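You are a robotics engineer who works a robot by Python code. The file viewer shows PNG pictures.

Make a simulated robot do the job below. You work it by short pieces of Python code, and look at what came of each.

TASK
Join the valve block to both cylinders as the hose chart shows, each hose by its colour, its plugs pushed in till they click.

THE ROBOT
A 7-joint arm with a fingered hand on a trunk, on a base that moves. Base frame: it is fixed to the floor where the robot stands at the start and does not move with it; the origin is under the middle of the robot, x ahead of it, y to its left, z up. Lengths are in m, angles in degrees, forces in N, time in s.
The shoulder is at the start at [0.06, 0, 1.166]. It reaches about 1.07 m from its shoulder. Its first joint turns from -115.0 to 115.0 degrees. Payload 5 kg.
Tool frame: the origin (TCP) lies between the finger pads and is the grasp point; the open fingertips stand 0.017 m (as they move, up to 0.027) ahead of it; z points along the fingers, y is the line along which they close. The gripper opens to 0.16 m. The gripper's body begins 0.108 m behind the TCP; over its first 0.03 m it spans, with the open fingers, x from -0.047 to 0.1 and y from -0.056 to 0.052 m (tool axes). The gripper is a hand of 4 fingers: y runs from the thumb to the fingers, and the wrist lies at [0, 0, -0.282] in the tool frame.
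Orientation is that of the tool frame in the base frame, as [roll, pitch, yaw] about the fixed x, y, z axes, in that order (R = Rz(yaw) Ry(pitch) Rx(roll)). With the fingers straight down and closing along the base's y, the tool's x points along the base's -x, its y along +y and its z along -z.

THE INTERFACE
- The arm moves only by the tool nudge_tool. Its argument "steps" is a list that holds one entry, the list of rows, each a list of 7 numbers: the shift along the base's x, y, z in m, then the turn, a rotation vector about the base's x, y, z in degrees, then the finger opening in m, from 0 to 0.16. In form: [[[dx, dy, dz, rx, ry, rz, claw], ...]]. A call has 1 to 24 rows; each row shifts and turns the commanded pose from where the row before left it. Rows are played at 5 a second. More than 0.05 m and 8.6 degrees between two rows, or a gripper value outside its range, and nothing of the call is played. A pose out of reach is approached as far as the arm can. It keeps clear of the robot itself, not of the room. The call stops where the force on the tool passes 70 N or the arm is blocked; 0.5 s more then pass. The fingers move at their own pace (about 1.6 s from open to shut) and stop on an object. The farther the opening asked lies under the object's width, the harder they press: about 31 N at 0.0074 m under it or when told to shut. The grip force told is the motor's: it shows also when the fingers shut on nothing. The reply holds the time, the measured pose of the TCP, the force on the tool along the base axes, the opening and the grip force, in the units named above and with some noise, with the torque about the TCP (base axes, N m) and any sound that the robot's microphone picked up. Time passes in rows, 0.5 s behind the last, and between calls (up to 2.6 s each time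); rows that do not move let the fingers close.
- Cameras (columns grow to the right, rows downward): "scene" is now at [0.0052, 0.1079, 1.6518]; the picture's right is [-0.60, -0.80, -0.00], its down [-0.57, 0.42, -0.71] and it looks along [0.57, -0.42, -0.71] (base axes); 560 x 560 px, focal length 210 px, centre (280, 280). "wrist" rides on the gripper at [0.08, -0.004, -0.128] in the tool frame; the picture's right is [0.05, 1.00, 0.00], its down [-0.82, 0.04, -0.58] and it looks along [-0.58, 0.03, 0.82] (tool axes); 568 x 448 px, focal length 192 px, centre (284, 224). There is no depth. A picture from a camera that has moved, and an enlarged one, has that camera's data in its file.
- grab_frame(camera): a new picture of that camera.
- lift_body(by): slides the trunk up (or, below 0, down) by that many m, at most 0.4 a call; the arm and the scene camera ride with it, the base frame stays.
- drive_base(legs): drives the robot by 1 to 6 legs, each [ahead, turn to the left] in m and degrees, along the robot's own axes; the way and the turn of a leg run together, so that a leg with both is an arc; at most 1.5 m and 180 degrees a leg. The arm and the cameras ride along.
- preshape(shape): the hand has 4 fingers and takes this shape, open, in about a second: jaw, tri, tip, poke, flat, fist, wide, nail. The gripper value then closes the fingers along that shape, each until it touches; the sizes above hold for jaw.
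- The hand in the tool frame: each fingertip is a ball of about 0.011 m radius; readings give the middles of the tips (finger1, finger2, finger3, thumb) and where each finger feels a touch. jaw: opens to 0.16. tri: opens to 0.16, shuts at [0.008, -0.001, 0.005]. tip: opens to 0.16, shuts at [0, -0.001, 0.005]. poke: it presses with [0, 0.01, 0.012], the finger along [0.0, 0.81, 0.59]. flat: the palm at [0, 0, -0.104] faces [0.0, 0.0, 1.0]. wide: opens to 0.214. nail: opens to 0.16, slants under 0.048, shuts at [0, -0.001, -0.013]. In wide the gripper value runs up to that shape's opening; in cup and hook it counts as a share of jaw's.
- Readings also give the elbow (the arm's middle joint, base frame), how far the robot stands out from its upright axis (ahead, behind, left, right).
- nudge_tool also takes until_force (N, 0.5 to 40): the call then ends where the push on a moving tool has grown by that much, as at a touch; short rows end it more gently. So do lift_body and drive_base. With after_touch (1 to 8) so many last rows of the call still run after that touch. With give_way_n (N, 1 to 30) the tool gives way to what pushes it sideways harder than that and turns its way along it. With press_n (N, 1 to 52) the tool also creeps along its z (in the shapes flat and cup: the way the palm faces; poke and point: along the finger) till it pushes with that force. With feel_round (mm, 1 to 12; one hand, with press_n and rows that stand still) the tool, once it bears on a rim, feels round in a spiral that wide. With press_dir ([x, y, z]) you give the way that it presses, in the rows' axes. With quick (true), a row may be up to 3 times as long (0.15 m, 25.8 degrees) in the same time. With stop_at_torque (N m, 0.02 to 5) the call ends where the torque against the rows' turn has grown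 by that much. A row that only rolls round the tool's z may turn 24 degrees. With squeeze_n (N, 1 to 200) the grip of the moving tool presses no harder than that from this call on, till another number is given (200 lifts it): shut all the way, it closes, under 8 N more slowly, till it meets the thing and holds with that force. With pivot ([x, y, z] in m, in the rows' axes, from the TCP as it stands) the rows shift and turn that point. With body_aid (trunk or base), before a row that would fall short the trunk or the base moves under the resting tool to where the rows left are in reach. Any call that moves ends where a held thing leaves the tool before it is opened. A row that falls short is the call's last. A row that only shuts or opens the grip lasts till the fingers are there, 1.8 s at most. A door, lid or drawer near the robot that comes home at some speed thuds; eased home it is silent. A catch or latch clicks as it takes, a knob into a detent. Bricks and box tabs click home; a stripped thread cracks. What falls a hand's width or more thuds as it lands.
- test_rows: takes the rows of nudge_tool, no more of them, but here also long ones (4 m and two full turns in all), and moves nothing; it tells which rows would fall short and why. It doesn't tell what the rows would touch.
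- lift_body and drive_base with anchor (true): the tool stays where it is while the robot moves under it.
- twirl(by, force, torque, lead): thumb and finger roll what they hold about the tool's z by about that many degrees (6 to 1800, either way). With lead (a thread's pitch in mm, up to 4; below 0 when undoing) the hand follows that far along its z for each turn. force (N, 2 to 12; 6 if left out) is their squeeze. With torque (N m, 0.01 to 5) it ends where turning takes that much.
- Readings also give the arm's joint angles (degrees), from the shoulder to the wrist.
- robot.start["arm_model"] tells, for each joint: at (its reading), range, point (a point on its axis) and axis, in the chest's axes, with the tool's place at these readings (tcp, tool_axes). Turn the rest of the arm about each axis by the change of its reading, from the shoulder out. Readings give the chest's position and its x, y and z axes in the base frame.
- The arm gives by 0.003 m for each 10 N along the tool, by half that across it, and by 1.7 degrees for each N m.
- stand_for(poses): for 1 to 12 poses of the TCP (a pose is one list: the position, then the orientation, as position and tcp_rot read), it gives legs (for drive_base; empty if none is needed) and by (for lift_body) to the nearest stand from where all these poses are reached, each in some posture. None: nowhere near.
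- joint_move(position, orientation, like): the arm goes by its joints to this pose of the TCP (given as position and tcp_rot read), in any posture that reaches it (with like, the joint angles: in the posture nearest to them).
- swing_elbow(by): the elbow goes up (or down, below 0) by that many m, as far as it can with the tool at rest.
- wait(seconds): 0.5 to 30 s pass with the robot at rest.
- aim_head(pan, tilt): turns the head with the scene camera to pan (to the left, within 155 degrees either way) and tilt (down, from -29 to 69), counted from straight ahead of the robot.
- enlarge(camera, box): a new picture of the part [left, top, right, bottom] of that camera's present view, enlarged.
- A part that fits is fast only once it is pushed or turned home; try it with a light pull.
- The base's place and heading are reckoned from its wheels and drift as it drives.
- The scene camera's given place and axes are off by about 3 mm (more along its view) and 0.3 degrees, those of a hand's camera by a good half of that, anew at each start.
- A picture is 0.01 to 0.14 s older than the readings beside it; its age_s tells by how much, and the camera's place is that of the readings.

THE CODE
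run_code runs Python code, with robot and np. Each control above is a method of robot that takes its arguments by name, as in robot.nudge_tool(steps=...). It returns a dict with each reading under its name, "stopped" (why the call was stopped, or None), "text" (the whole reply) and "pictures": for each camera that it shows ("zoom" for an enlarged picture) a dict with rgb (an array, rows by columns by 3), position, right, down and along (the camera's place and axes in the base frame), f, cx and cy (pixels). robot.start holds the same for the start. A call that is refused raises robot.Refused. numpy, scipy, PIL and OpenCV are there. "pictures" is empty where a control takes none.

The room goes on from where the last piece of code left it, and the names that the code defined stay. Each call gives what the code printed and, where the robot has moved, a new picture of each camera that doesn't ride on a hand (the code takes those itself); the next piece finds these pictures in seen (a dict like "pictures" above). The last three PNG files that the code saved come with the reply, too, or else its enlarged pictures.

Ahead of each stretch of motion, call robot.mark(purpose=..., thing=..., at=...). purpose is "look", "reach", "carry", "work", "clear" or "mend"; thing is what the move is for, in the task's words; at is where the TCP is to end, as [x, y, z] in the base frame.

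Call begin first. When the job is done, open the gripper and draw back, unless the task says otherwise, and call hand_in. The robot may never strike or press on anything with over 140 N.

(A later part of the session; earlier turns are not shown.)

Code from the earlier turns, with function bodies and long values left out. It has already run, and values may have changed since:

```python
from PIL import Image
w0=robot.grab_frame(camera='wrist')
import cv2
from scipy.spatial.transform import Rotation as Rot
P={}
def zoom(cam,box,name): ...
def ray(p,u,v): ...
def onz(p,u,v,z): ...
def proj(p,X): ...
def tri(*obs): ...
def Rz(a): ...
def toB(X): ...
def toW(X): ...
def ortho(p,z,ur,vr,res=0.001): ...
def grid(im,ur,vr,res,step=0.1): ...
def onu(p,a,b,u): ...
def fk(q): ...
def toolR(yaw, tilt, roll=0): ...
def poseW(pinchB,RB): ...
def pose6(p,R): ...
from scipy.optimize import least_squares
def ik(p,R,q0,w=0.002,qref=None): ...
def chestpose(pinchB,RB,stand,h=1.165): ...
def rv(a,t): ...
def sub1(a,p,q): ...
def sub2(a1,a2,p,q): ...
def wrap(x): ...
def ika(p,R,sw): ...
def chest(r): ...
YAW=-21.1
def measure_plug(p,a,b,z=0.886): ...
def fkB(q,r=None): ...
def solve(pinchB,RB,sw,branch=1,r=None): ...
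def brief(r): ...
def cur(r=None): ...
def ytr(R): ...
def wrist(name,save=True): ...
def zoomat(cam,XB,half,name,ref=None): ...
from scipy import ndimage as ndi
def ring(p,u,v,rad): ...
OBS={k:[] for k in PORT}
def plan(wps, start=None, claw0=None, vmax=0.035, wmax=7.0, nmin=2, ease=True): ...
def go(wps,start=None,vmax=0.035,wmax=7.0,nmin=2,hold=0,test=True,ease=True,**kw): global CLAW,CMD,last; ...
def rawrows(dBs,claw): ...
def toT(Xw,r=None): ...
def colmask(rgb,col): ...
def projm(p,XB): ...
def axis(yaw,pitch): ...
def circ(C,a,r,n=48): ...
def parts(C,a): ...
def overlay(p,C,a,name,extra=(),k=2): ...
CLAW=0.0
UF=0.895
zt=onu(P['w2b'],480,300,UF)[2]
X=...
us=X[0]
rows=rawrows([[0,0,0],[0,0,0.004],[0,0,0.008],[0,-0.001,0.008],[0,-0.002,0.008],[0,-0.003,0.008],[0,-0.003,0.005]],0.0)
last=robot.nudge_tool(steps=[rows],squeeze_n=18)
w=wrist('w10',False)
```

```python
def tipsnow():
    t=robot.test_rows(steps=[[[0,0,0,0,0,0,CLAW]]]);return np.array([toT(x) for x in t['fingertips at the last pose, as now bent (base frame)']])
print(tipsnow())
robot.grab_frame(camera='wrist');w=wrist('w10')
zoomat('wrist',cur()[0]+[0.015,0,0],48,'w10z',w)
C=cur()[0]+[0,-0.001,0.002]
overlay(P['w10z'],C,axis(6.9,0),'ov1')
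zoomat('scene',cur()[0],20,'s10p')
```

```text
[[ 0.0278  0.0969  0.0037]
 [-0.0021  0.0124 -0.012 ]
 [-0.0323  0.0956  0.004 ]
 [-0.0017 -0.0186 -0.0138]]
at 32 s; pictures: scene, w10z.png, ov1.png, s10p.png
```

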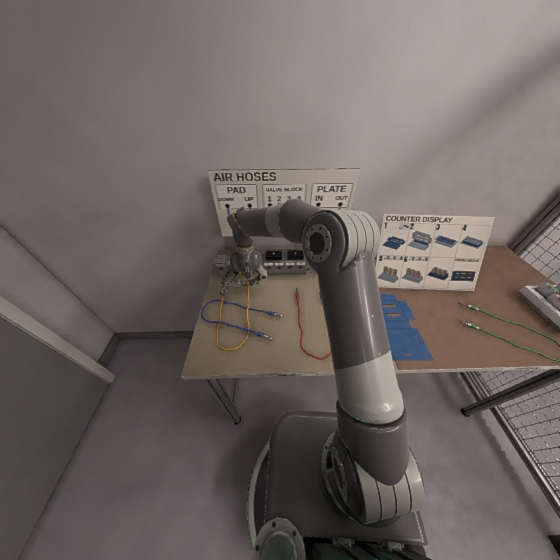

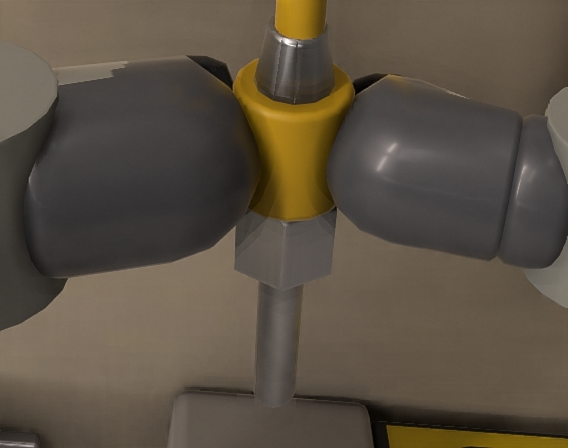

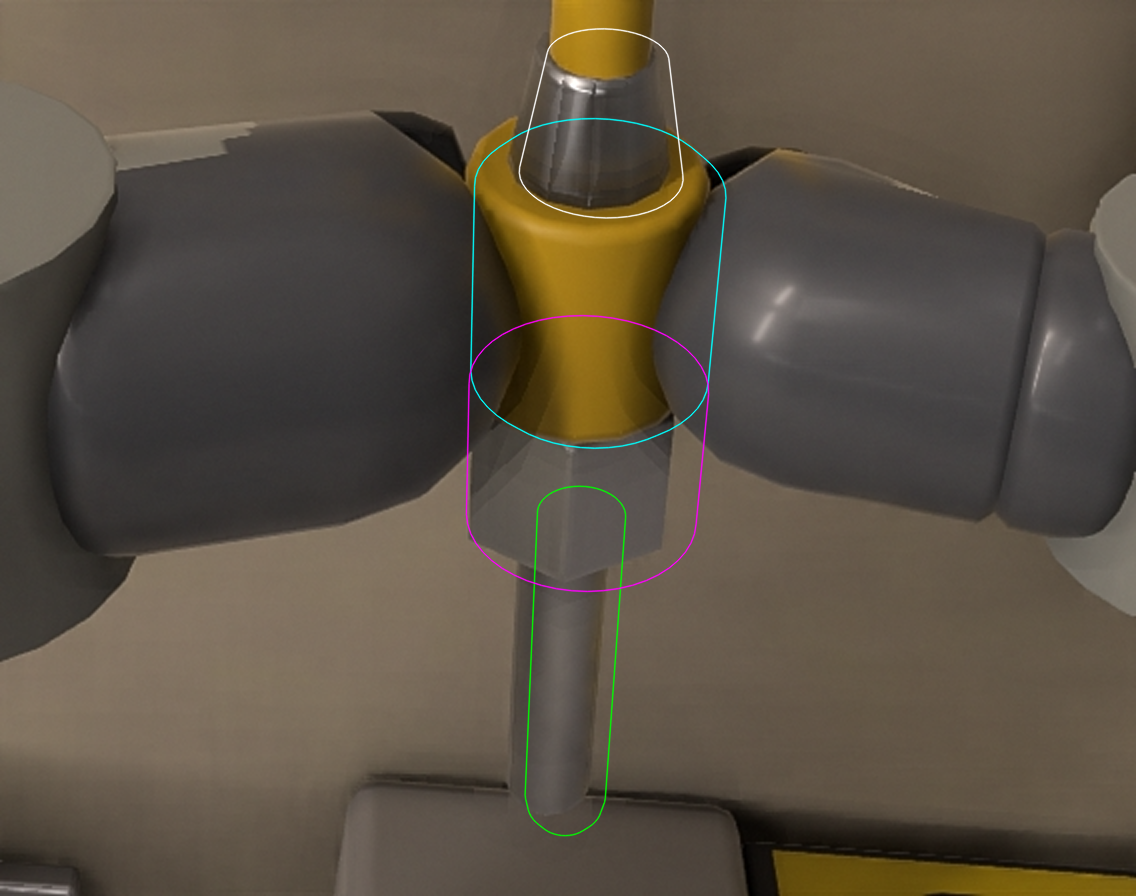

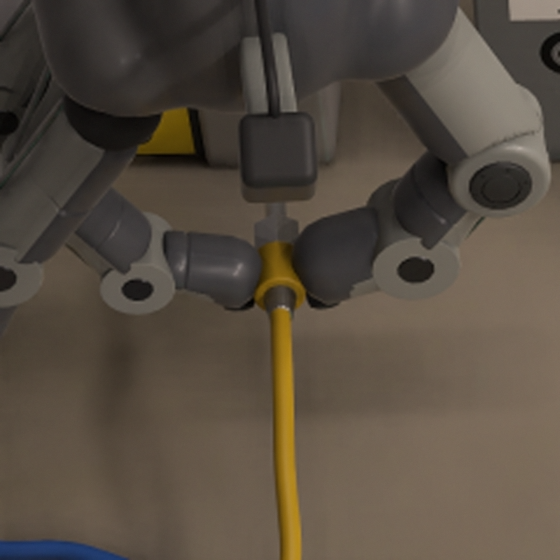

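```python
PINCH=np.array([0,-0.002,-0.0105])
for k,v,ro in [('IN',-0.069,38),('4',0.032,33),('OUT',-0.18,22),('UP',0.274,25)]:
    print(k,[solve((0.876,v,0.927),toolR(0,0,ro),sw).round(0).astype(int).tolist() for sw in (-15,0,15,30)])
go([((0.825,0.225,0.985),toolR(3,0,8),0),((0.838,0.10,1.01),toolR(-6,0,18),0)],vmax=0.025)
zoomat('scene',[0.72,0.2,0.90],70,'s11z')
```

```text
IN [[0, 52, -24, 68, 20, 105, -161], [10, 50, -8, 68, 12, 97, -153], [19, 50, 10, 68, 2, 92, -144], [29, 53, 28, 68, -10, 88, -135]]
4 [[-12, 47, -26, 75, 25, 93, -150], [-1, 44, -8, 75, 16, 85, -141], [11, 45, 12, 75, 4, 79, -132], [22, 48, 31, 75, -10, 76, -121]]
OUT [[5, 52, -25, 61, 9, 100, -157], [13, 50, -8, 61, -2, 95, -150], [22, 50, 9, 61, -13, 92, -142], [31, 53, 26, 61, -27, 91, -134]]
UP [[-35, 48, -26, 70, 25, 79, -120], [-25, 46, -8, 70, 14, 73, -111], [-14, 46, 11, 70, 0, 69, -102], [-3, 49, 30, 70, -16, 67, -92]]
10 rows
{'stopped': None, 'clock': 34.9, 'finger_gap': 0.0066, 'finger_force': 18.4, 'joint angles': [11.8, 33.2, 29.3, 81.7, -19.4, 76.0, -98.1]}
 pinchB [0.8386 0.1004 1.0097] F_B [-0.1 -0.9 -0.8] M_B [-0.01 -0.    0.  ] ytr [-5.9 -0.2 17.8]
  ['fingertips: [[0.0297, 0.098, 0.0037], [0.0003, 0.0121, -0.0117], [-0.0298, 0.097, 0.0039], [0.0003, -0.0181, -0.0143]]', 'touch: [-, [0.0003, 0.0057, -0.0105], -, [-0.0004, -0.0092, -0.0097]]', "joints allow a turn about the tool's z of: [360.0, -90.0]"]
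at 35 s; pictures: scene, s11z.png
```

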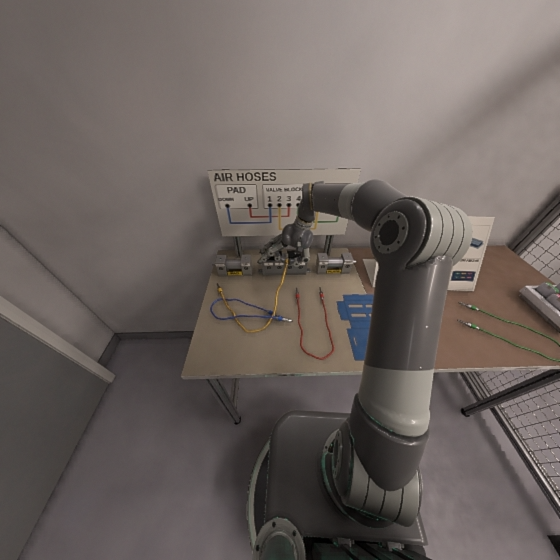

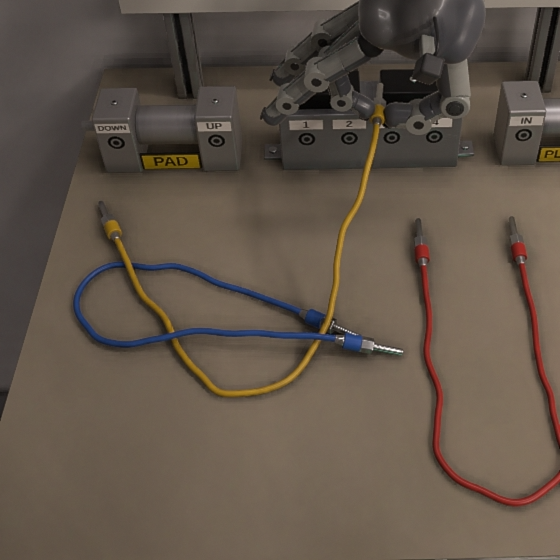

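```python
robot.grab_frame(camera='wrist');w=wrist('w11')
zoomat('scene',[0.66,0.17,0.89],25,'s11b')
zoomat('wrist',cur()[0]+[0.015,0,0],48,'w11z',w)
```

```text
at 37 s; pictures: w11.png, s11b.png, w11z.png
```

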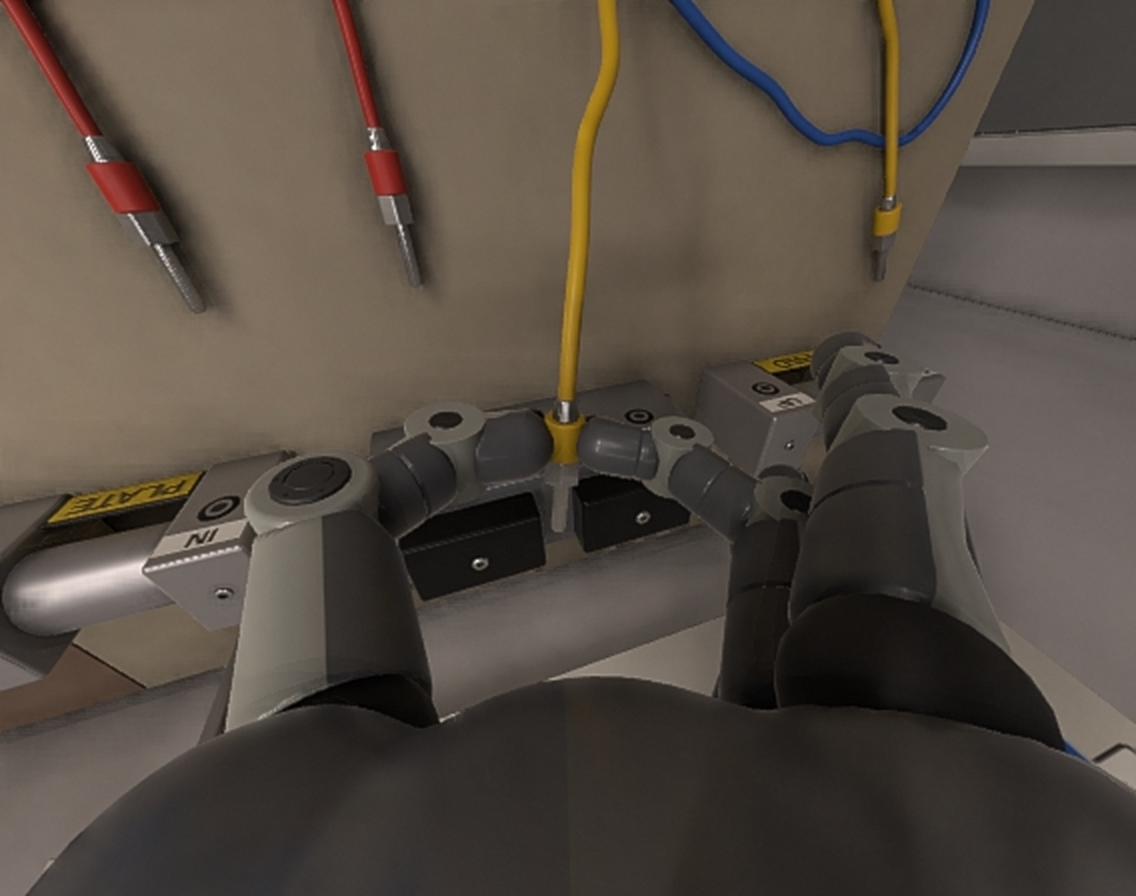

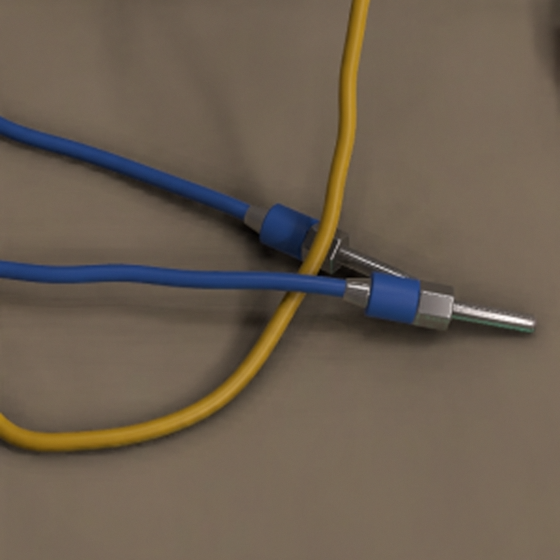

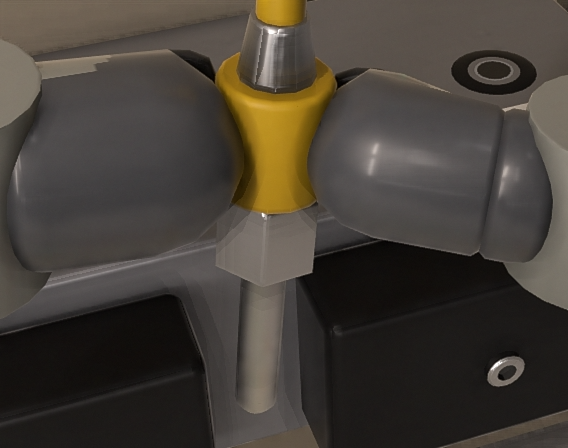

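```python
GEO=dict(rs=0.0077,hs=0.008,hex=0.019,tip=0.0493,rst=0.003,tail=-0.016,fil=0.0018,rc=0.005,rct=0.0036,rh=0.003,rf=0.0073)
def contours(p,C,a,g=None,held=True):
    g=g or GEO;o=toB(p['position']);out=[]
    def frame(X):
        d=o-X;n=d-a*(a@d);D=np.linalg.norm(n);n/=D;return n,np.cross(a,n),D
    def add(name,pts): out.append((name,np.array(pts)))
    for sg in(-1,1):
        pts=[]
        for s_ in np.linspace(g['hex']+0.009,g['tip']-0.004,10):
            X=C+a*s_;n,t,D=frame(X);k=g['rst']/D;pts.append(X+g['rst']*(n*k+sg*t*np.sqrt(1-k*k)))
        add('stem',pts)
        pts=[]
        for s_,r_ in zip(np.linspace(-g['hs']-0.002,g['tail']+0.001,5),np.interp(np.linspace(0.002,0.007,5),[0,0.008],[g['rc'],g['rct']])):
            X=C+a*s_;n,t,D=frame(X);pts.append(X+r_*sg*t)
        add('cone',pts)
        if not held:
            pts=[]
            for s_ in np.linspace(-0.005,0.005,6):
                X=C+a*s_;n,t,D=frame(X);k=g['rs']/D;pts.append(X+g['rs']*(n*k+sg*t*np.sqrt(1-k*k)))
            add('sleeve',pts)
    def arc(s_,r_,lim,m):
        X=C+a*s_;n,t,D=frame(X);return [X+r_*(n*np.cos(h)+t*np.sin(h)) for h in np.radians(np.linspace(-lim,lim,m))]
    add('front',arc(g['hs'],g['rf'],32,9));add('junction',arc(-g['hs'],g['rc'],55,9));add('tailend',arc(g['tail'],g['rh'],55,7))
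    X=C+a*(g['tip']-g['fil']);n,t,D=frame(X);pts=[]
    for h in np.radians(np.linspace(-50,50,9)):
        e=n*np.cos(h)+t*np.sin(h);Y=X+(g['rst']-g['fil'])*e;d=o-Y;al=np.arctan2(-(d@a),d@e)
        pts.append(Y+g['fil']*(a*np.cos(al)+e*np.sin(al)))
    add('tip',pts)
    return out
def edge_targets(p,cs,rng):
    if '_g' not in p: p['_g']=ndi.gaussian_filter(cv2.cvtColor(np.ascontiguousarray(p['rgb']),cv2.COLOR_RGB2LAB).astype(float),(1.0,1.0,0))
    G_=p['_g'];T_=[];N_=[];W_=[]
    for name,X in cs:
        uv=projm(p,X);tg=np.gradient(uv,axis=0);tg/=np.linalg.norm(tg,axis=1)[:,None];nn=np.c_[-tg[:,1],tg[:,0]]
        ds=np.arange(-rng-1,rng+1.01,0.25);S=uv[:,None,:]+nn[:,None,:]*ds[None,:,None]
        V=np.stack([ndi.map_coordinates(G_[...,c],[S[...,1]-.5,S[...,0]-.5],order=1,mode='nearest') for c in range(3)],-1)
        wt=np.array([0.15,1,1]) if name in('front','junction','tailend','sleeve') else np.array([0.6,1,1])
        gr=np.linalg.norm((V[:,8:]-V[:,:-8])*wt,axis=-1);dd=ds[4:-4];gr=gr*np.exp(-0.5*(dd/(rng*1.1))**2)
        i=gr.argmax(1);T_.append(uv+nn*dd[i][:,None]);N_.append(nn);W_.append(np.clip(gr.max(1)/6,0,1))
    return np.vstack(T_),np.vstack(N_),np.concatenate(W_)
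def fitplug(ps,C0,yaw0,pitch0,prior=None,held=True,rngs=(10,7,5,3,3),g=None):
    if isinstance(ps,dict): ps=[ps]
    x=np.r_[C0,yaw0,pitch0]
    for rng in rngs:
        tg=[edge_targets(p,contours(p,x[:3],axis(*x[3:]),g,held),rng) for p in ps]
        def f(y):
            r=[]
            for p,(T_,N_,W_) in zip(ps,tg):
                uv=np.vstack([projm(p,X) for _,X in contours(p,y[:3],axis(*y[3:]),g,held)]);r.append(((uv-T_)*N_).sum(1)*W_)
            if prior: r.append(prior(y))
            return np.concatenate(r)
        r=least_squares(f,x,x_scale=[1e-3]*3+[1,1],loss='soft_l1',f_scale=0.7);x=r.x
    return x,float(np.median(np.abs(r.fun)))
def showfit(p,x,name,held=True,extra=(),k=2):
    im=cv2.resize(np.ascontiguousarray(p['rgb']),None,fx=k,fy=k,interpolation=cv2.INTER_CUBIC)
    for nm,X in contours(p,x[:3],axis(*x[3:]),None,held):
        for uv in projm(p,X): cv2.circle(im,tuple(((uv*k-0.5)*16).astype(int)),24,(0,255,0),-1,cv2.LINE_AA,4)
    for X in extra: cv2.polylines(im,[((projm(p,X)*k-0.5)*16).astype(np.int32)],True,(255,60,60),1,cv2.LINE_AA,4)
    if name: Image.fromarray(im).save(name+'.png')
    return im
zflat=lambda z,w=3000: (lambda y: np.array([(y[2]-z)*w]))
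for n,C0,yw in [('w2d',(0.6794,0.1724,0.888),-109.2),('w7p',(0.7985,0.2696,0.888),6.9),('w8z',(0.7985,0.2696,0.888),6.9)]:
    x,e=fitplug(P[n],C0,yw,0,held=False);print(n,'free',x,e)
    x,e=fitplug(P[n],C0,yw,0,held=False,prior=zflat(0.887,30000));print(n,'z',x,e)
showfit(P['w8z'],x,'ov1',False)
for uv in [((96,118),(208,266)),((436,166),(499,305))]:
    A,yw,L=measure_plug(P['w2e'],*uv,0.887);x,e=fitplug(P['w2e'],A,yw,0,held=False,prior=zflat(0.887,30000));print(x,e)
showfit(P['w2e'],x,'ov2',False)
```

```text
w2d free [   0.6803    0.1722    0.8868 -109.0012   -0.7553] 0.311810225508637
w2d z [   0.6802    0.1723    0.887  -108.9562   -0.8485] 0.30762724333153824
w7p free [ 0.7982  0.2696  0.8881  7.0216 -2.8962] 0.46822353787347337
w7p z [ 0.7988  0.2696  0.887   7.0359 -2.423 ] 0.4978355959059859
w8z free [ 0.7989  0.2696  0.8885  6.9983 -3.0742] 0.33585067592767603
w8z z [ 0.7999  0.2698  0.887   6.9745 -2.4419] 0.5095780761877452
[ 0.7575 -0.0449  0.887   0.4297  0.7592] 0.25302296171627137
[0.7577 0.0554 0.887  0.0121 0.5864] 0.25185793170156423
at 37 s; pictures: ov1.png, ov2.png
```

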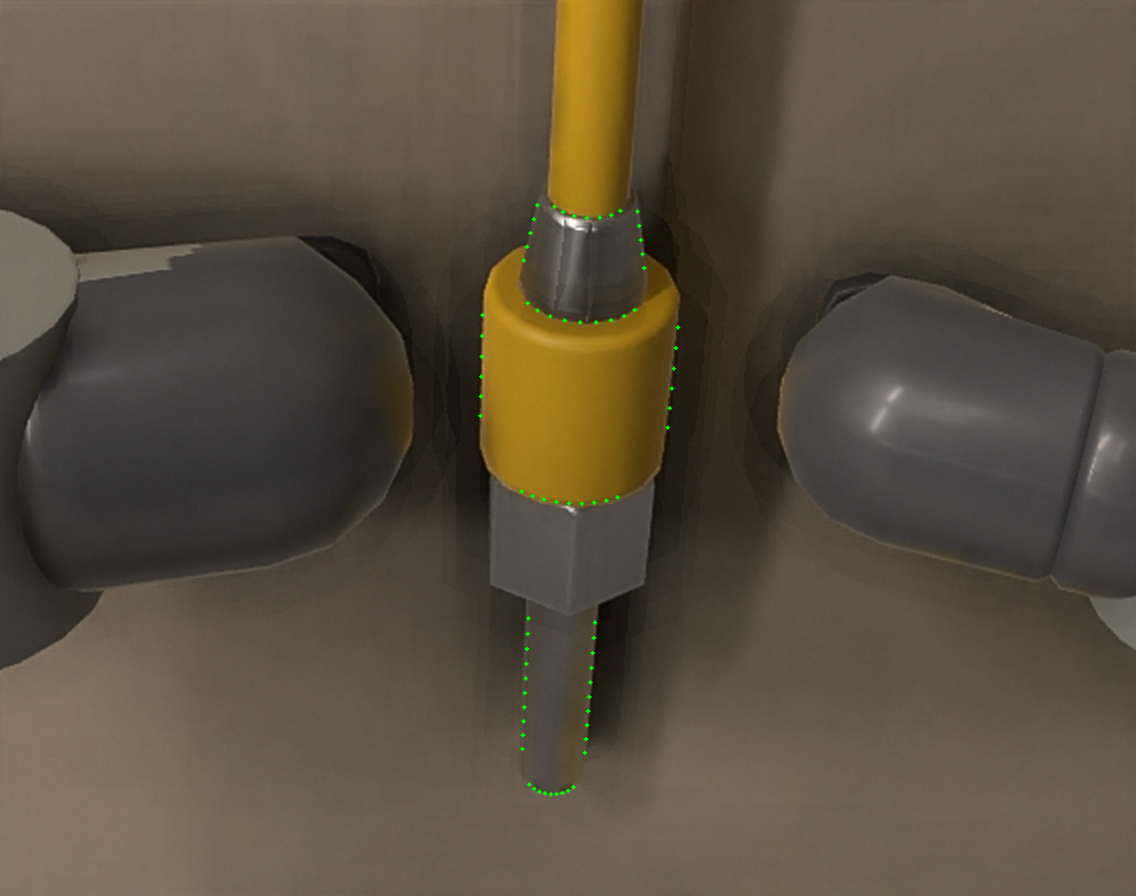

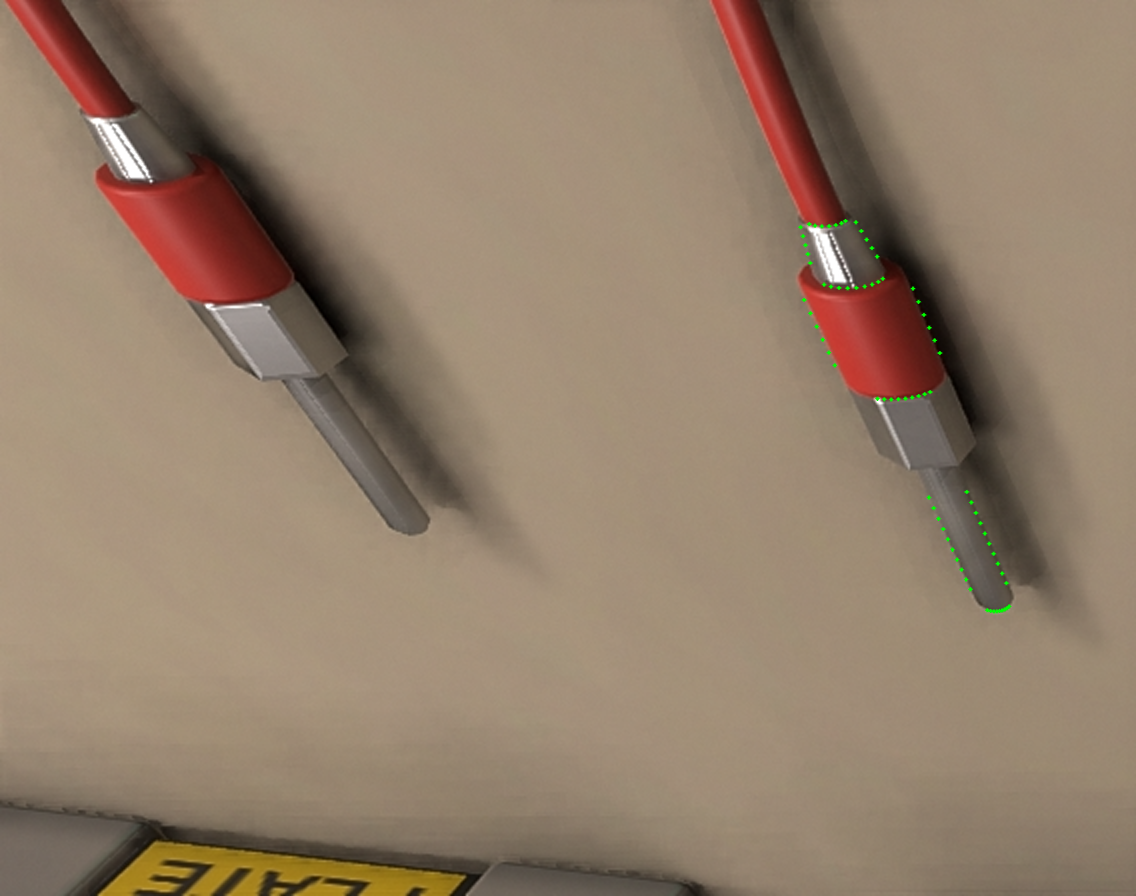

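```python
def camR(p):
    M=np.array([p['right'],p['down'],p['along']]).T;U,_,Vt=np.linalg.svd(M);return U@Vt
def mount(p,r):
    R=Rot.from_euler('xyz',r['tcp_rot'],degrees=True).as_matrix();return R.T@(np.array(p['position'])-np.array(r['position'])),R.T@camR(p)
m=[mount(robot.start['pictures'].get('wrist',w0['pictures']['wrist']),robot.start),mount(P['w11'],last)]
for a,b in m: print(a,Rot.from_matrix(b).as_rotvec(degrees=True))
MT=np.array([0.0803,-0.0036,-0.1281]);MR=Rot.from_matrix(np.array([b for a,b in m])).mean().as_matrix()
MT=np.mean([a for a,b in m],0);print(MT,MR.T)
def toolfrom(p):
    R=camR(p)@MR.T;return toB(np.array(p['position'])-R@MT),Rz(-YAW)@R
def inhand(p,C0=(0,-0.002,-0.0105),pit0=0,yaw0=0,wz=1500):
    t,R=toolfrom(p);a=R@np.array([-np.cos(np.radians(pit0)),np.sin(np.radians(yaw0)),-np.sin(np.radians(pit0))])
    pr=lambda y: np.array([((R.T@(y[:3]-t))[2]-C0[2])*wz])
    x,e=fitplug(p,t+R@np.array(C0),np.degrees(np.arctan2(a[1],a[0])),np.degrees(np.arcsin(a[2])),prior=pr,rngs=(14,10,7,5,3,3))
    cT=R.T@(x[:3]-t);aT=R.T@axis(*x[3:])
    print('plug in tool',cT,'pitch %.1f yaw %.1f'%(np.degrees(np.arcsin(-aT[2])),np.degrees(np.arctan2(aT[1],-aT[0]))),'res %.2f'%e,'| bench',x,'tip',x[:3]+GEO['tip']*axis(*x[3:]))
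    return x,cT,aT
x,cT,aT=inhand(P['w9z'],pit0=-2)
x,cT,aT=inhand(P['w10z']);showfit(P['w10z'],x,'ov1')
x,cT,aT=inhand(P['w11z'],C0=(0,-0.002,-0.0092),pit0=6,yaw0=-2);showfit(P['w11z'],x,'ov2')
```

```text
[ 0.0808 -0.0026 -0.1281] [-28.0388 -26.8383  83.9943]
[ 0.0786 -0.0048 -0.1287] [-27.9256 -26.8775  84.1075]
[ 0.0797 -0.0037 -0.1284] [[ 0.0507  0.9987  0.0031]
 [-0.8154  0.0431 -0.5772]
 [-0.5766  0.0267  0.8166]]
plug in tool [ 0.001  -0.001  -0.0087] pitch -3.0 yaw -0.5 res 0.29 | bench [ 0.7978  0.2684  0.8878  6.519  -2.9279] tip [0.8467 0.2739 0.8853]
plug in tool [ 0.0002 -0.0014 -0.0081] pitch -1.7 yaw -0.5 res 0.47 | bench [ 0.7969  0.2583  0.9301  6.454  -1.4961] tip [0.8459 0.2638 0.9288]
plug in tool [-0.0025 -0.0014 -0.0049] pitch 9.1 yaw -0.6 res 0.61 | bench [ 0.8422  0.101   1.0044 -9.2519  8.2118] tip [0.8903 0.0932 1.0114]
at 37 s; pictures: ov1.png, ov2.png
```

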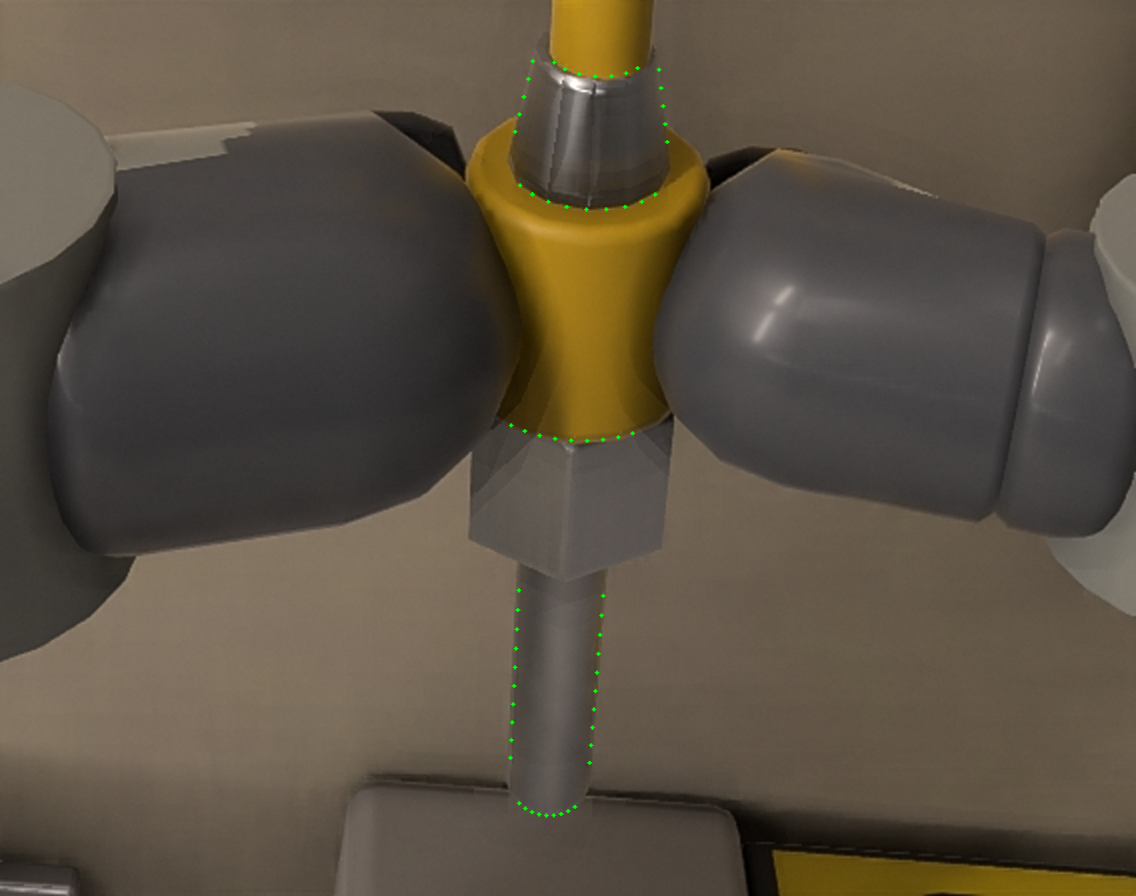

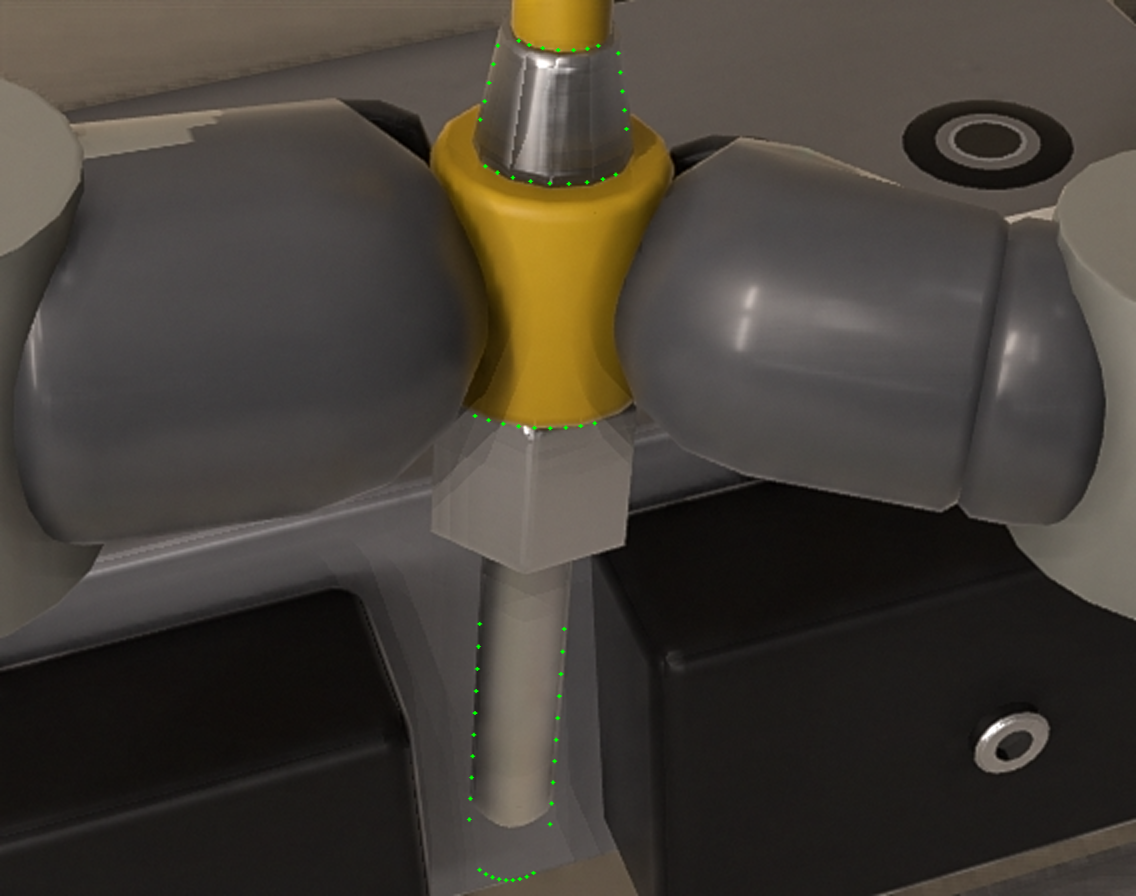

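```python
def score(p,x,held=True):
    cs=contours(p,x[:3],axis(*x[3:]),None,held);T_,N_,W_=edge_targets(p,cs,1.5)
    uv=np.vstack([projm(p,X) for _,X in cs]);d=np.abs(((uv-T_)*N_).sum(1));return float((W_*np.exp(-d*d/2)).mean())
def inhand(p,C0=(0.0005,-0.0014,-0.008),pits=(-4,0,4,8,12),yaw0=0,wz=2500,tip=None):
    t,R=toolfrom(p);best=None
    def pr(y):
        r=[((R.T@(y[:3]-t))[2]-C0[2])*wz]
        if tip is not None: r+=list(projm(p,contours(p,y[:3],axis(*y[3:]))[-1][1][4])-np.array(tip))
        return np.array(r)
    for pit0 in pits:
        a=R@np.array([-np.cos(np.radians(pit0)),np.sin(np.radians(yaw0)),-np.sin(np.radians(pit0))])
        x,e=fitplug(p,t+R@np.array(C0),np.degrees(np.arctan2(a[1],a[0])),np.degrees(np.arcsin(a[2])),prior=pr,rngs=(14,9,6,4,3))
        sc=score(p,x)
        if best is None or sc>best[0]: best=(sc,x,e)
    sc,x,e=best;cT=R.T@(x[:3]-t);aT=R.T@axis(*x[3:])
    print('plug in tool',cT,'pitch %.1f yaw %.1f'%(np.degrees(np.arcsin(-aT[2])),np.degrees(np.arctan2(aT[1],-aT[0]))),'res %.2f score %.2f'%(e,sc),'\n  bench',x,'tip',x[:3]+GEO['tip']*axis(*x[3:]))
    return x,cT,aT
x,cT,aT=inhand(P['w11z'],C0=(0.0005,-0.0014,-0.007));showfit(P['w11z'],x,'ov2')
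```

```text
plug in tool [ 0.0005 -0.0015 -0.0082] pitch 1.3 yaw -0.5 res 0.30 score 0.84 
  bench [ 0.8391  0.1003  1.0075 -6.7266  0.8482] tip [0.8881 0.0945 1.0082]
at 37 s; pictures: ov2.png
```

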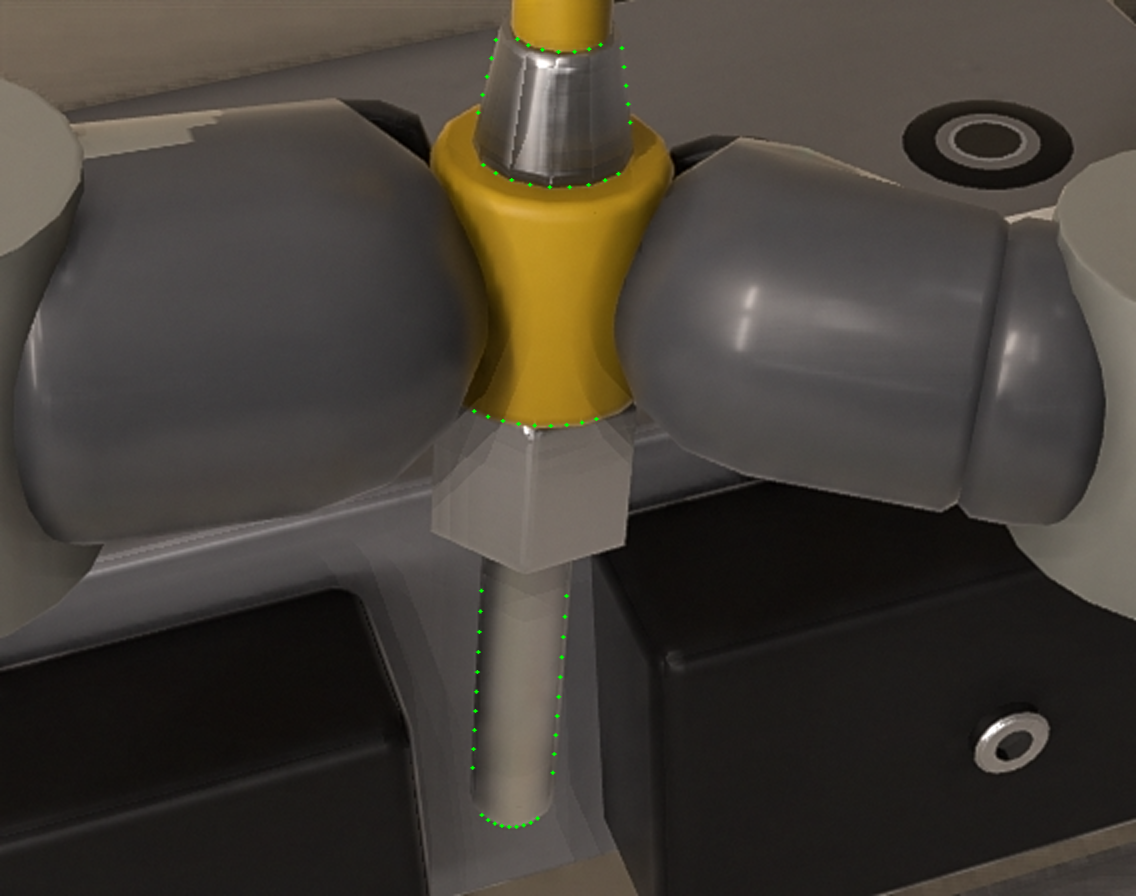

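```python
robot.mark(purpose='carry',thing='yellow hose, out from under the blue hose and aside',at=[float(x) for x in toW([0.60,-0.20,0.88])])
go([((0.838,0.02,1.06),toolR(-22,0,10),0),((0.82,-0.07,1.09),toolR(-42,0,4),0)],vmax=0.03,start=CMD if False else None)
zoomat('scene',[0.72,0.15,0.90],80,'s12z')
```

```text
8 rows
{'stopped': None, 'clock': 38.9, 'finger_gap': 0.0064, 'finger_force': 18.0, 'joint angles': [12.8, 25.1, 15.6, 77.1, -30.5, 90.7, -77.3]}
 pinchB [ 0.8211 -0.0727  1.0917] F_B [ 0.7  0.6 -0.8] M_B [ 0.    0.   -0.02] ytr [-42.2   0.1   4.1]
  ['fingertips: [[0.0297, 0.098, 0.0037], [0.0003, 0.0121, -0.0117], [-0.0298, 0.097, 0.0039], [0.0003, -0.0181, -0.0143]]', 'touch: [-, [0.0002, 0.0055, -0.0101], -, [0.0003, -0.0089, -0.0103]]', "joints allow a turn about the tool's z of: [340.0, -100.0]"]
at 39 s; pictures: scene, s12z.png
```

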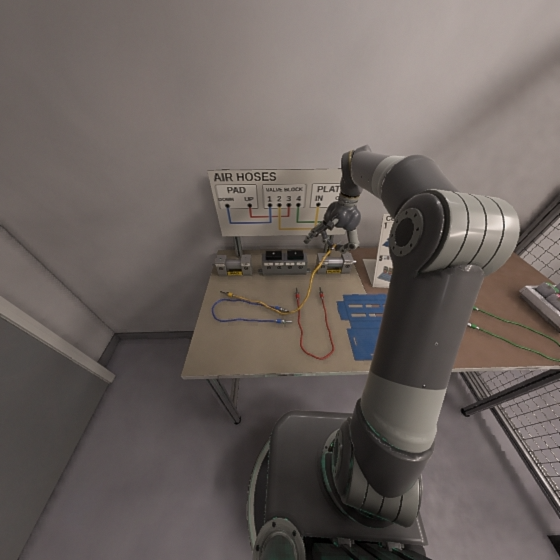

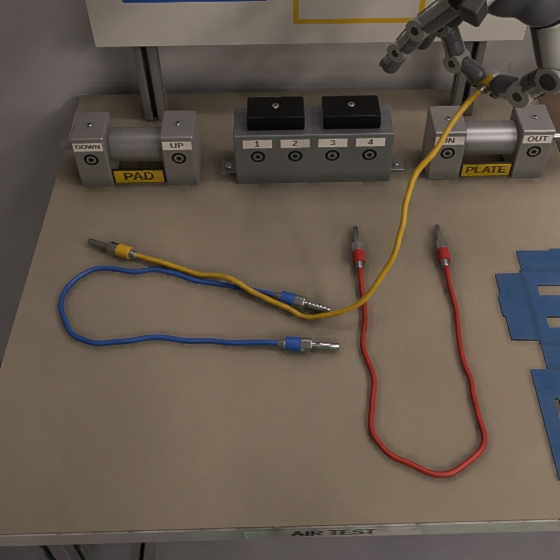

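```python
zoomat('scene',[0.76,0.33,0.89],22,'s12y')
robot.grab_frame(camera='wrist');w=wrist('w12',False)
zoomat('wrist',cur()[0]+[0.01,-0.01,0],48,'w12z',w)
x,cT,aT=inhand(P['w12z'])
wps=[((0.77,0.03,1.25),toolR(-36,22,3),0),((0.69,0.16,1.40),toolR(-26,45,2),0),((0.62,0.26,1.50),toolR(-18,60,0),0)]
q=np.array(last['joint angles']);c,Rc=chest(last)
for pn,RB,_ in wps:
    p,R=poseW(np.array(pn),RB);q,e1,e2=ik(Rc@(p-c),Rc@R,q);print(q.round(0),round(e1,4),'elbow',fkB(q)[2][3].round(2),'wrist',fkB(q)[2][5].round(2))
rows=plan(wps,vmax=0.035);print(len(rows),robot.test_rows(steps=[rows])['text'])
print(toB(seen['scene']['position']))
```

```text
plug in tool [ 0.0004 -0.0015 -0.008 ] pitch 1.6 yaw -0.5 res 0.25 score 0.86 
  bench [  0.8218  -0.0703   1.0883 -42.7463   1.6156] tip [ 0.8579 -0.1038  1.0897]
[  3.   6.  22.  82. -44.  90. -64.] 0.0 elbow [ 0.3  -0.01  1.45] wrist [0.68 0.08 1.5 ]
[ -6.  -4.  37.  79. -67.  99. -57.] 0.0 elbow [0.23 0.01 1.45] wrist [0.52 0.24 1.59]
[-20.   1.  49.  68. -98. 116. -61.] 0.0 elbow [0.24 0.02 1.45] wrist [0.4  0.33 1.64]
18 every row is in reach
fingertips at the last pose, as now bent (base frame): [[0.734, 0.1, 1.465], [0.68, 0.032, 1.499], [0.756, 0.08, 1.517], [0.66, 0.01, 1.5]]
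[0.1988 0.1457 1.5518]
at 39 s; pictures: scene, s12y.png, w12z.png
```

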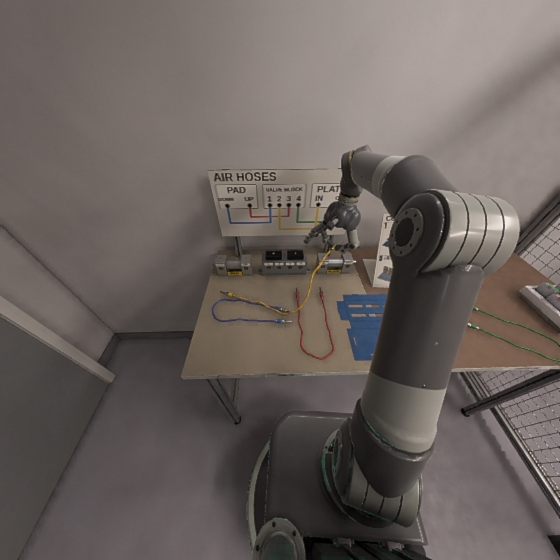

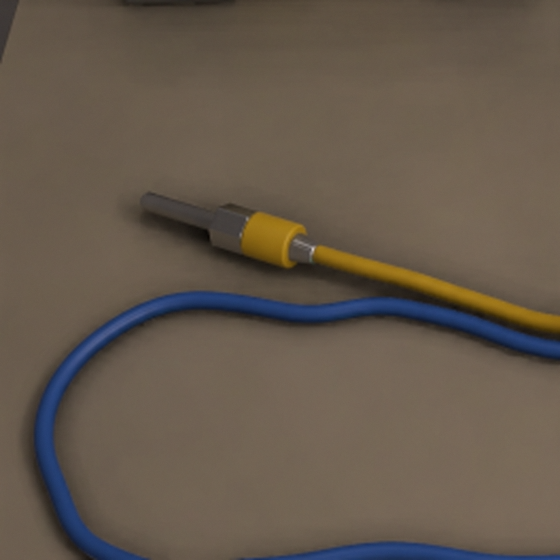

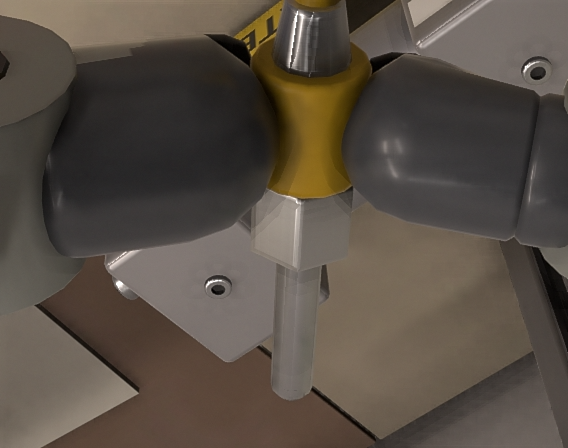

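```python
go([((0.77,0.03,1.17),toolR(-38,14,3),0),((0.70,0.17,1.24),toolR(-32,32,1),0)],vmax=0.035)
last=robot.lift_body(by=0.22);brief(last)
zoomat('scene',[0.68,0.2,0.95],80,'s13z')
```

```text
11 rows
{'stopped': None, 'clock': 41.6, 'finger_gap': 0.0063, 'finger_force': 18.3, 'joint angles': [-12.4, 0.9, 29.2, 92.5, -57.1, 89.8, -42.3]}
 pinchB [0.6998 0.1706 1.2391] F_B [-0.8 -0.2  0.1] M_B [ 0.04 -0.01  0.  ] ytr [-32.   31.8   1.3]
  ['fingertips: [[0.0297, 0.098, 0.0037], [0.0003, 0.0121, -0.0117], [-0.0298, 0.097, 0.0039], [0.0003, -0.0181, -0.0143]]', 'touch: [-, [-0.0001, 0.0049, -0.0102], -, [0.0003, -0.0087, -0.0101]]', "joints allow a turn about the tool's z of: [210.0, -130.0]"]
{'stopped': None, 'clock': 44.8, 'finger_gap': 0.0063, 'finger_force': 17.4, 'joint angles': [-14.6, 1.0, 26.9, 92.2, -57.0, 89.9, -42.6]}
 pinchB [0.7    0.1712 1.4581] F_B [-0.7 -0.3 -0.3] M_B [-0.   -0.02 -0.02] ytr [-32.1  31.7   1.2]
  ['fingertips: [[0.0297, 0.098, 0.0037], [0.0003, 0.0121, -0.0117], [-0.0298, 0.097, 0.0039], [0.0003, -0.0181, -0.0143]]', 'touch: [-, [0.0001, 0.0051, -0.0102], -, [0.0005, -0.0083, -0.01]]']
at 45 s; pictures: scene, s13z.png
```

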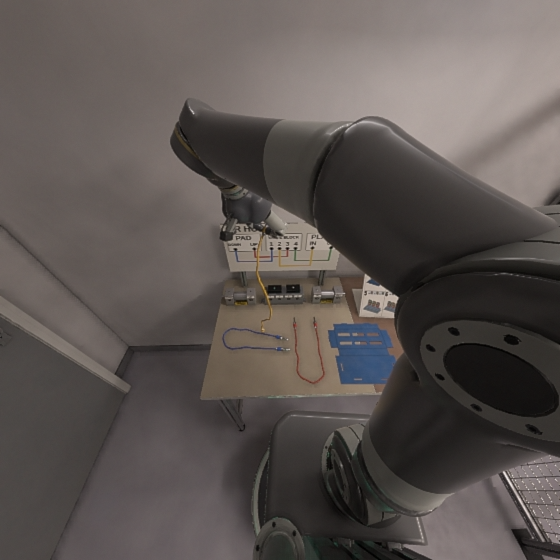

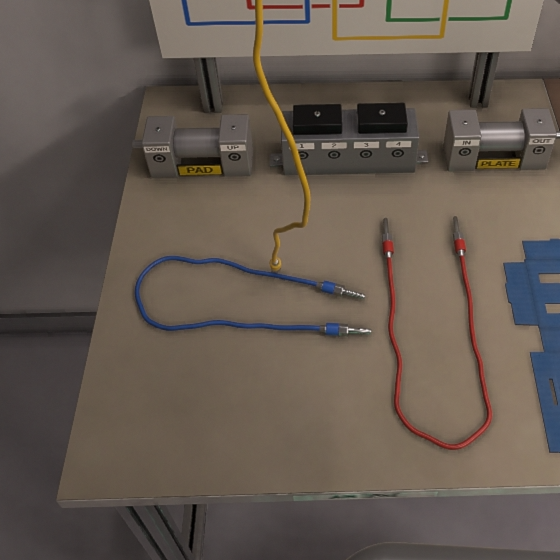

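```python
sv=robot.grab_frame(camera='scene')['pictures']['scene']
X=onz(P['s13z'],276,265,0.92);print(toB(X))
p=zoomat('scene',toB(X),14,'s13p',sv)
print([toB(onz(P['s13z'],276,265,z)) for z in (0.9,0.93,0.96,1.0)])
zoom('scene',[225,215,305,345],'s13h')
```

```text
[0.7185 0.2093 0.92  ]
[array([0.7308, 0.2108, 0.9   ]), array([0.7124, 0.2086, 0.93  ]), array([0.6941, 0.2063, 0.96  ]), array([0.6696, 0.2034, 1.    ])]
at 46 s; pictures: s13p.png, s13h.png
```

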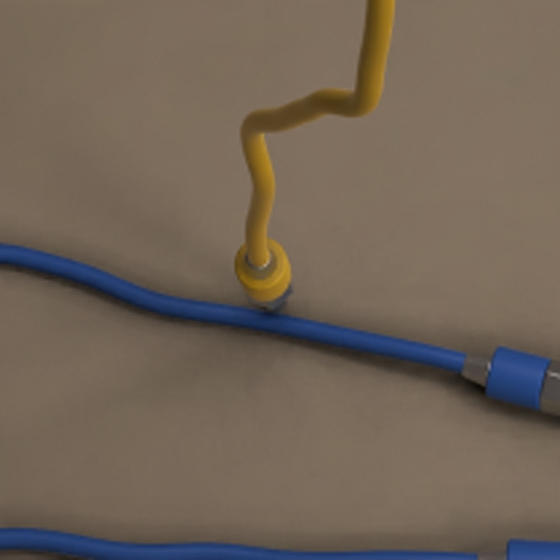

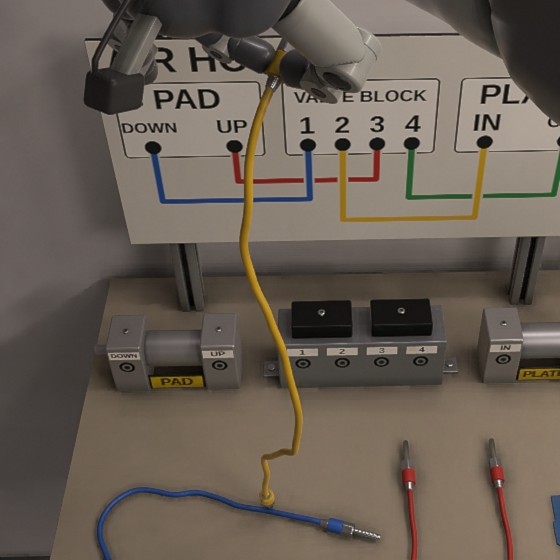

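```python
def chk(wps,q=None):
    q=np.array(last['joint angles']) if q is None else q;c,Rc=chest(last);H=toB(seen['scene']['position'])
    for pn,RB,_ in wps:
        p,R=poseW(np.array(pn),RB);q,e1,e2=ik(Rc@(p-c),Rc@R,q);pts=fkB(q)[2]
        seg=np.array([pts[3]+(pts[5]-pts[3])*t for t in np.linspace(0,1,20)]+[pts[1]+(pts[3]-pts[1])*t for t in np.linspace(0,1,20)])
        print(q.round(0),round(e1,4),'elbow',pts[3].round(2),'wrist',pts[5].round(2),'head dist',np.linalg.norm(seg-H,axis=1).min().round(3))
chk([(cur()[0],cur()[1],0)])
w1=[((0.65,0.23,1.495),toolR(-36,26,1),0),((0.56,0.31,1.495),toolR(-42,18,0),0)]
w2=[((0.55,0.26,1.42),toolR(-48,18,0),0),((0.54,0.10,1.27),toolR(-58,14,0),0),((0.555,-0.09,1.08),toolR(-66,8,1),0),((0.575,-0.20,0.95),toolR(-70,0,3),0)]
chk(w1+w2)
print(robot.test_rows(steps=[plan(w1,vmax=0.02)])['text'])
```

```text
[-15.   1.  27.  92. -57.  90. -42.] 0.0 elbow [0.26 0.01 1.67] wrist [0.58 0.24 1.69] head dist 0.178
[-21.   5.  30.  81. -63. 109. -44.] 0.0 elbow [0.28 0.02 1.67] wrist [0.55 0.3  1.74] head dist 0.176
[-30.   9.  35.  75. -67. 125. -36.] 0.0 elbow [0.3  0.04 1.66] wrist [0.5  0.37 1.75] head dist 0.168
[-26.   0.  31.  95. -52. 107. -23.] 0.0 elbow [0.25 0.01 1.67] wrist [0.5  0.32 1.68] head dist 0.157
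[-18. -12.  16. 128. -33.  75. -18.] 0.0 elbow [ 0.18 -0.02  1.67] wrist [0.51 0.16 1.53] head dist 0.185
[  3.   6.   1. 143. -22.  31. -26.] 0.0 elbow [ 0.3  -0.03  1.67] wrist [ 0.54 -0.06  1.35] head dist 0.228
[ 34.  33.  10. 131. -18.  16. -41.] 0.0 elbow [ 0.42 -0.16  1.59] wrist [ 0.56 -0.2   1.22] head dist 0.414
every row is in reach
fingertips at the last pose, as now bent (base frame): [[0.712, 0.153, 1.472], [0.646, 0.094, 1.497], [0.737, 0.102, 1.491], [0.619, 0.081, 1.499]]
at 46 s; pictures: scene
```

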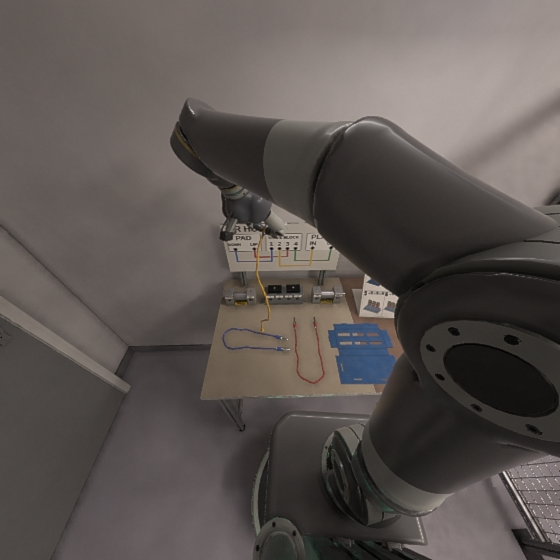

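```python
go([((0.675,0.195,1.49),toolR(-34,29,1),0),((0.57,0.30,1.49),toolR(-42,19,0),0)],vmax=0.02,hold=1)
zoomat('scene',[0.62,0.25,0.95],70,'s14z')
```

```text
13 rows
{'stopped': None, 'clock': 49.0, 'finger_gap': 0.006, 'finger_force': 18.3, 'joint angles': [-27.7, 8.2, 35.0, 76.6, -66.6, 123.3, -36.2]}
 pinchB [0.5708 0.3001 1.4912] F_B [-0.4 -0.1 -0.8] M_B [-0.07 -0.06  0.  ] ytr [-41.9  19.    0. ]
  ['fingertips: [[0.0297, 0.098, 0.0037], [0.0003, 0.0121, -0.0117], [-0.0298, 0.097, 0.0039], [0.0003, -0.0181, -0.0143]]', 'touch: [-, [-0.0002, 0.0044, -0.0098], -, [0.0008, -0.0096, -0.0094]]', "joints allow a turn about the tool's z of: [210.0, -130.0]"]
at 49 s; pictures: scene, s14z.png
```

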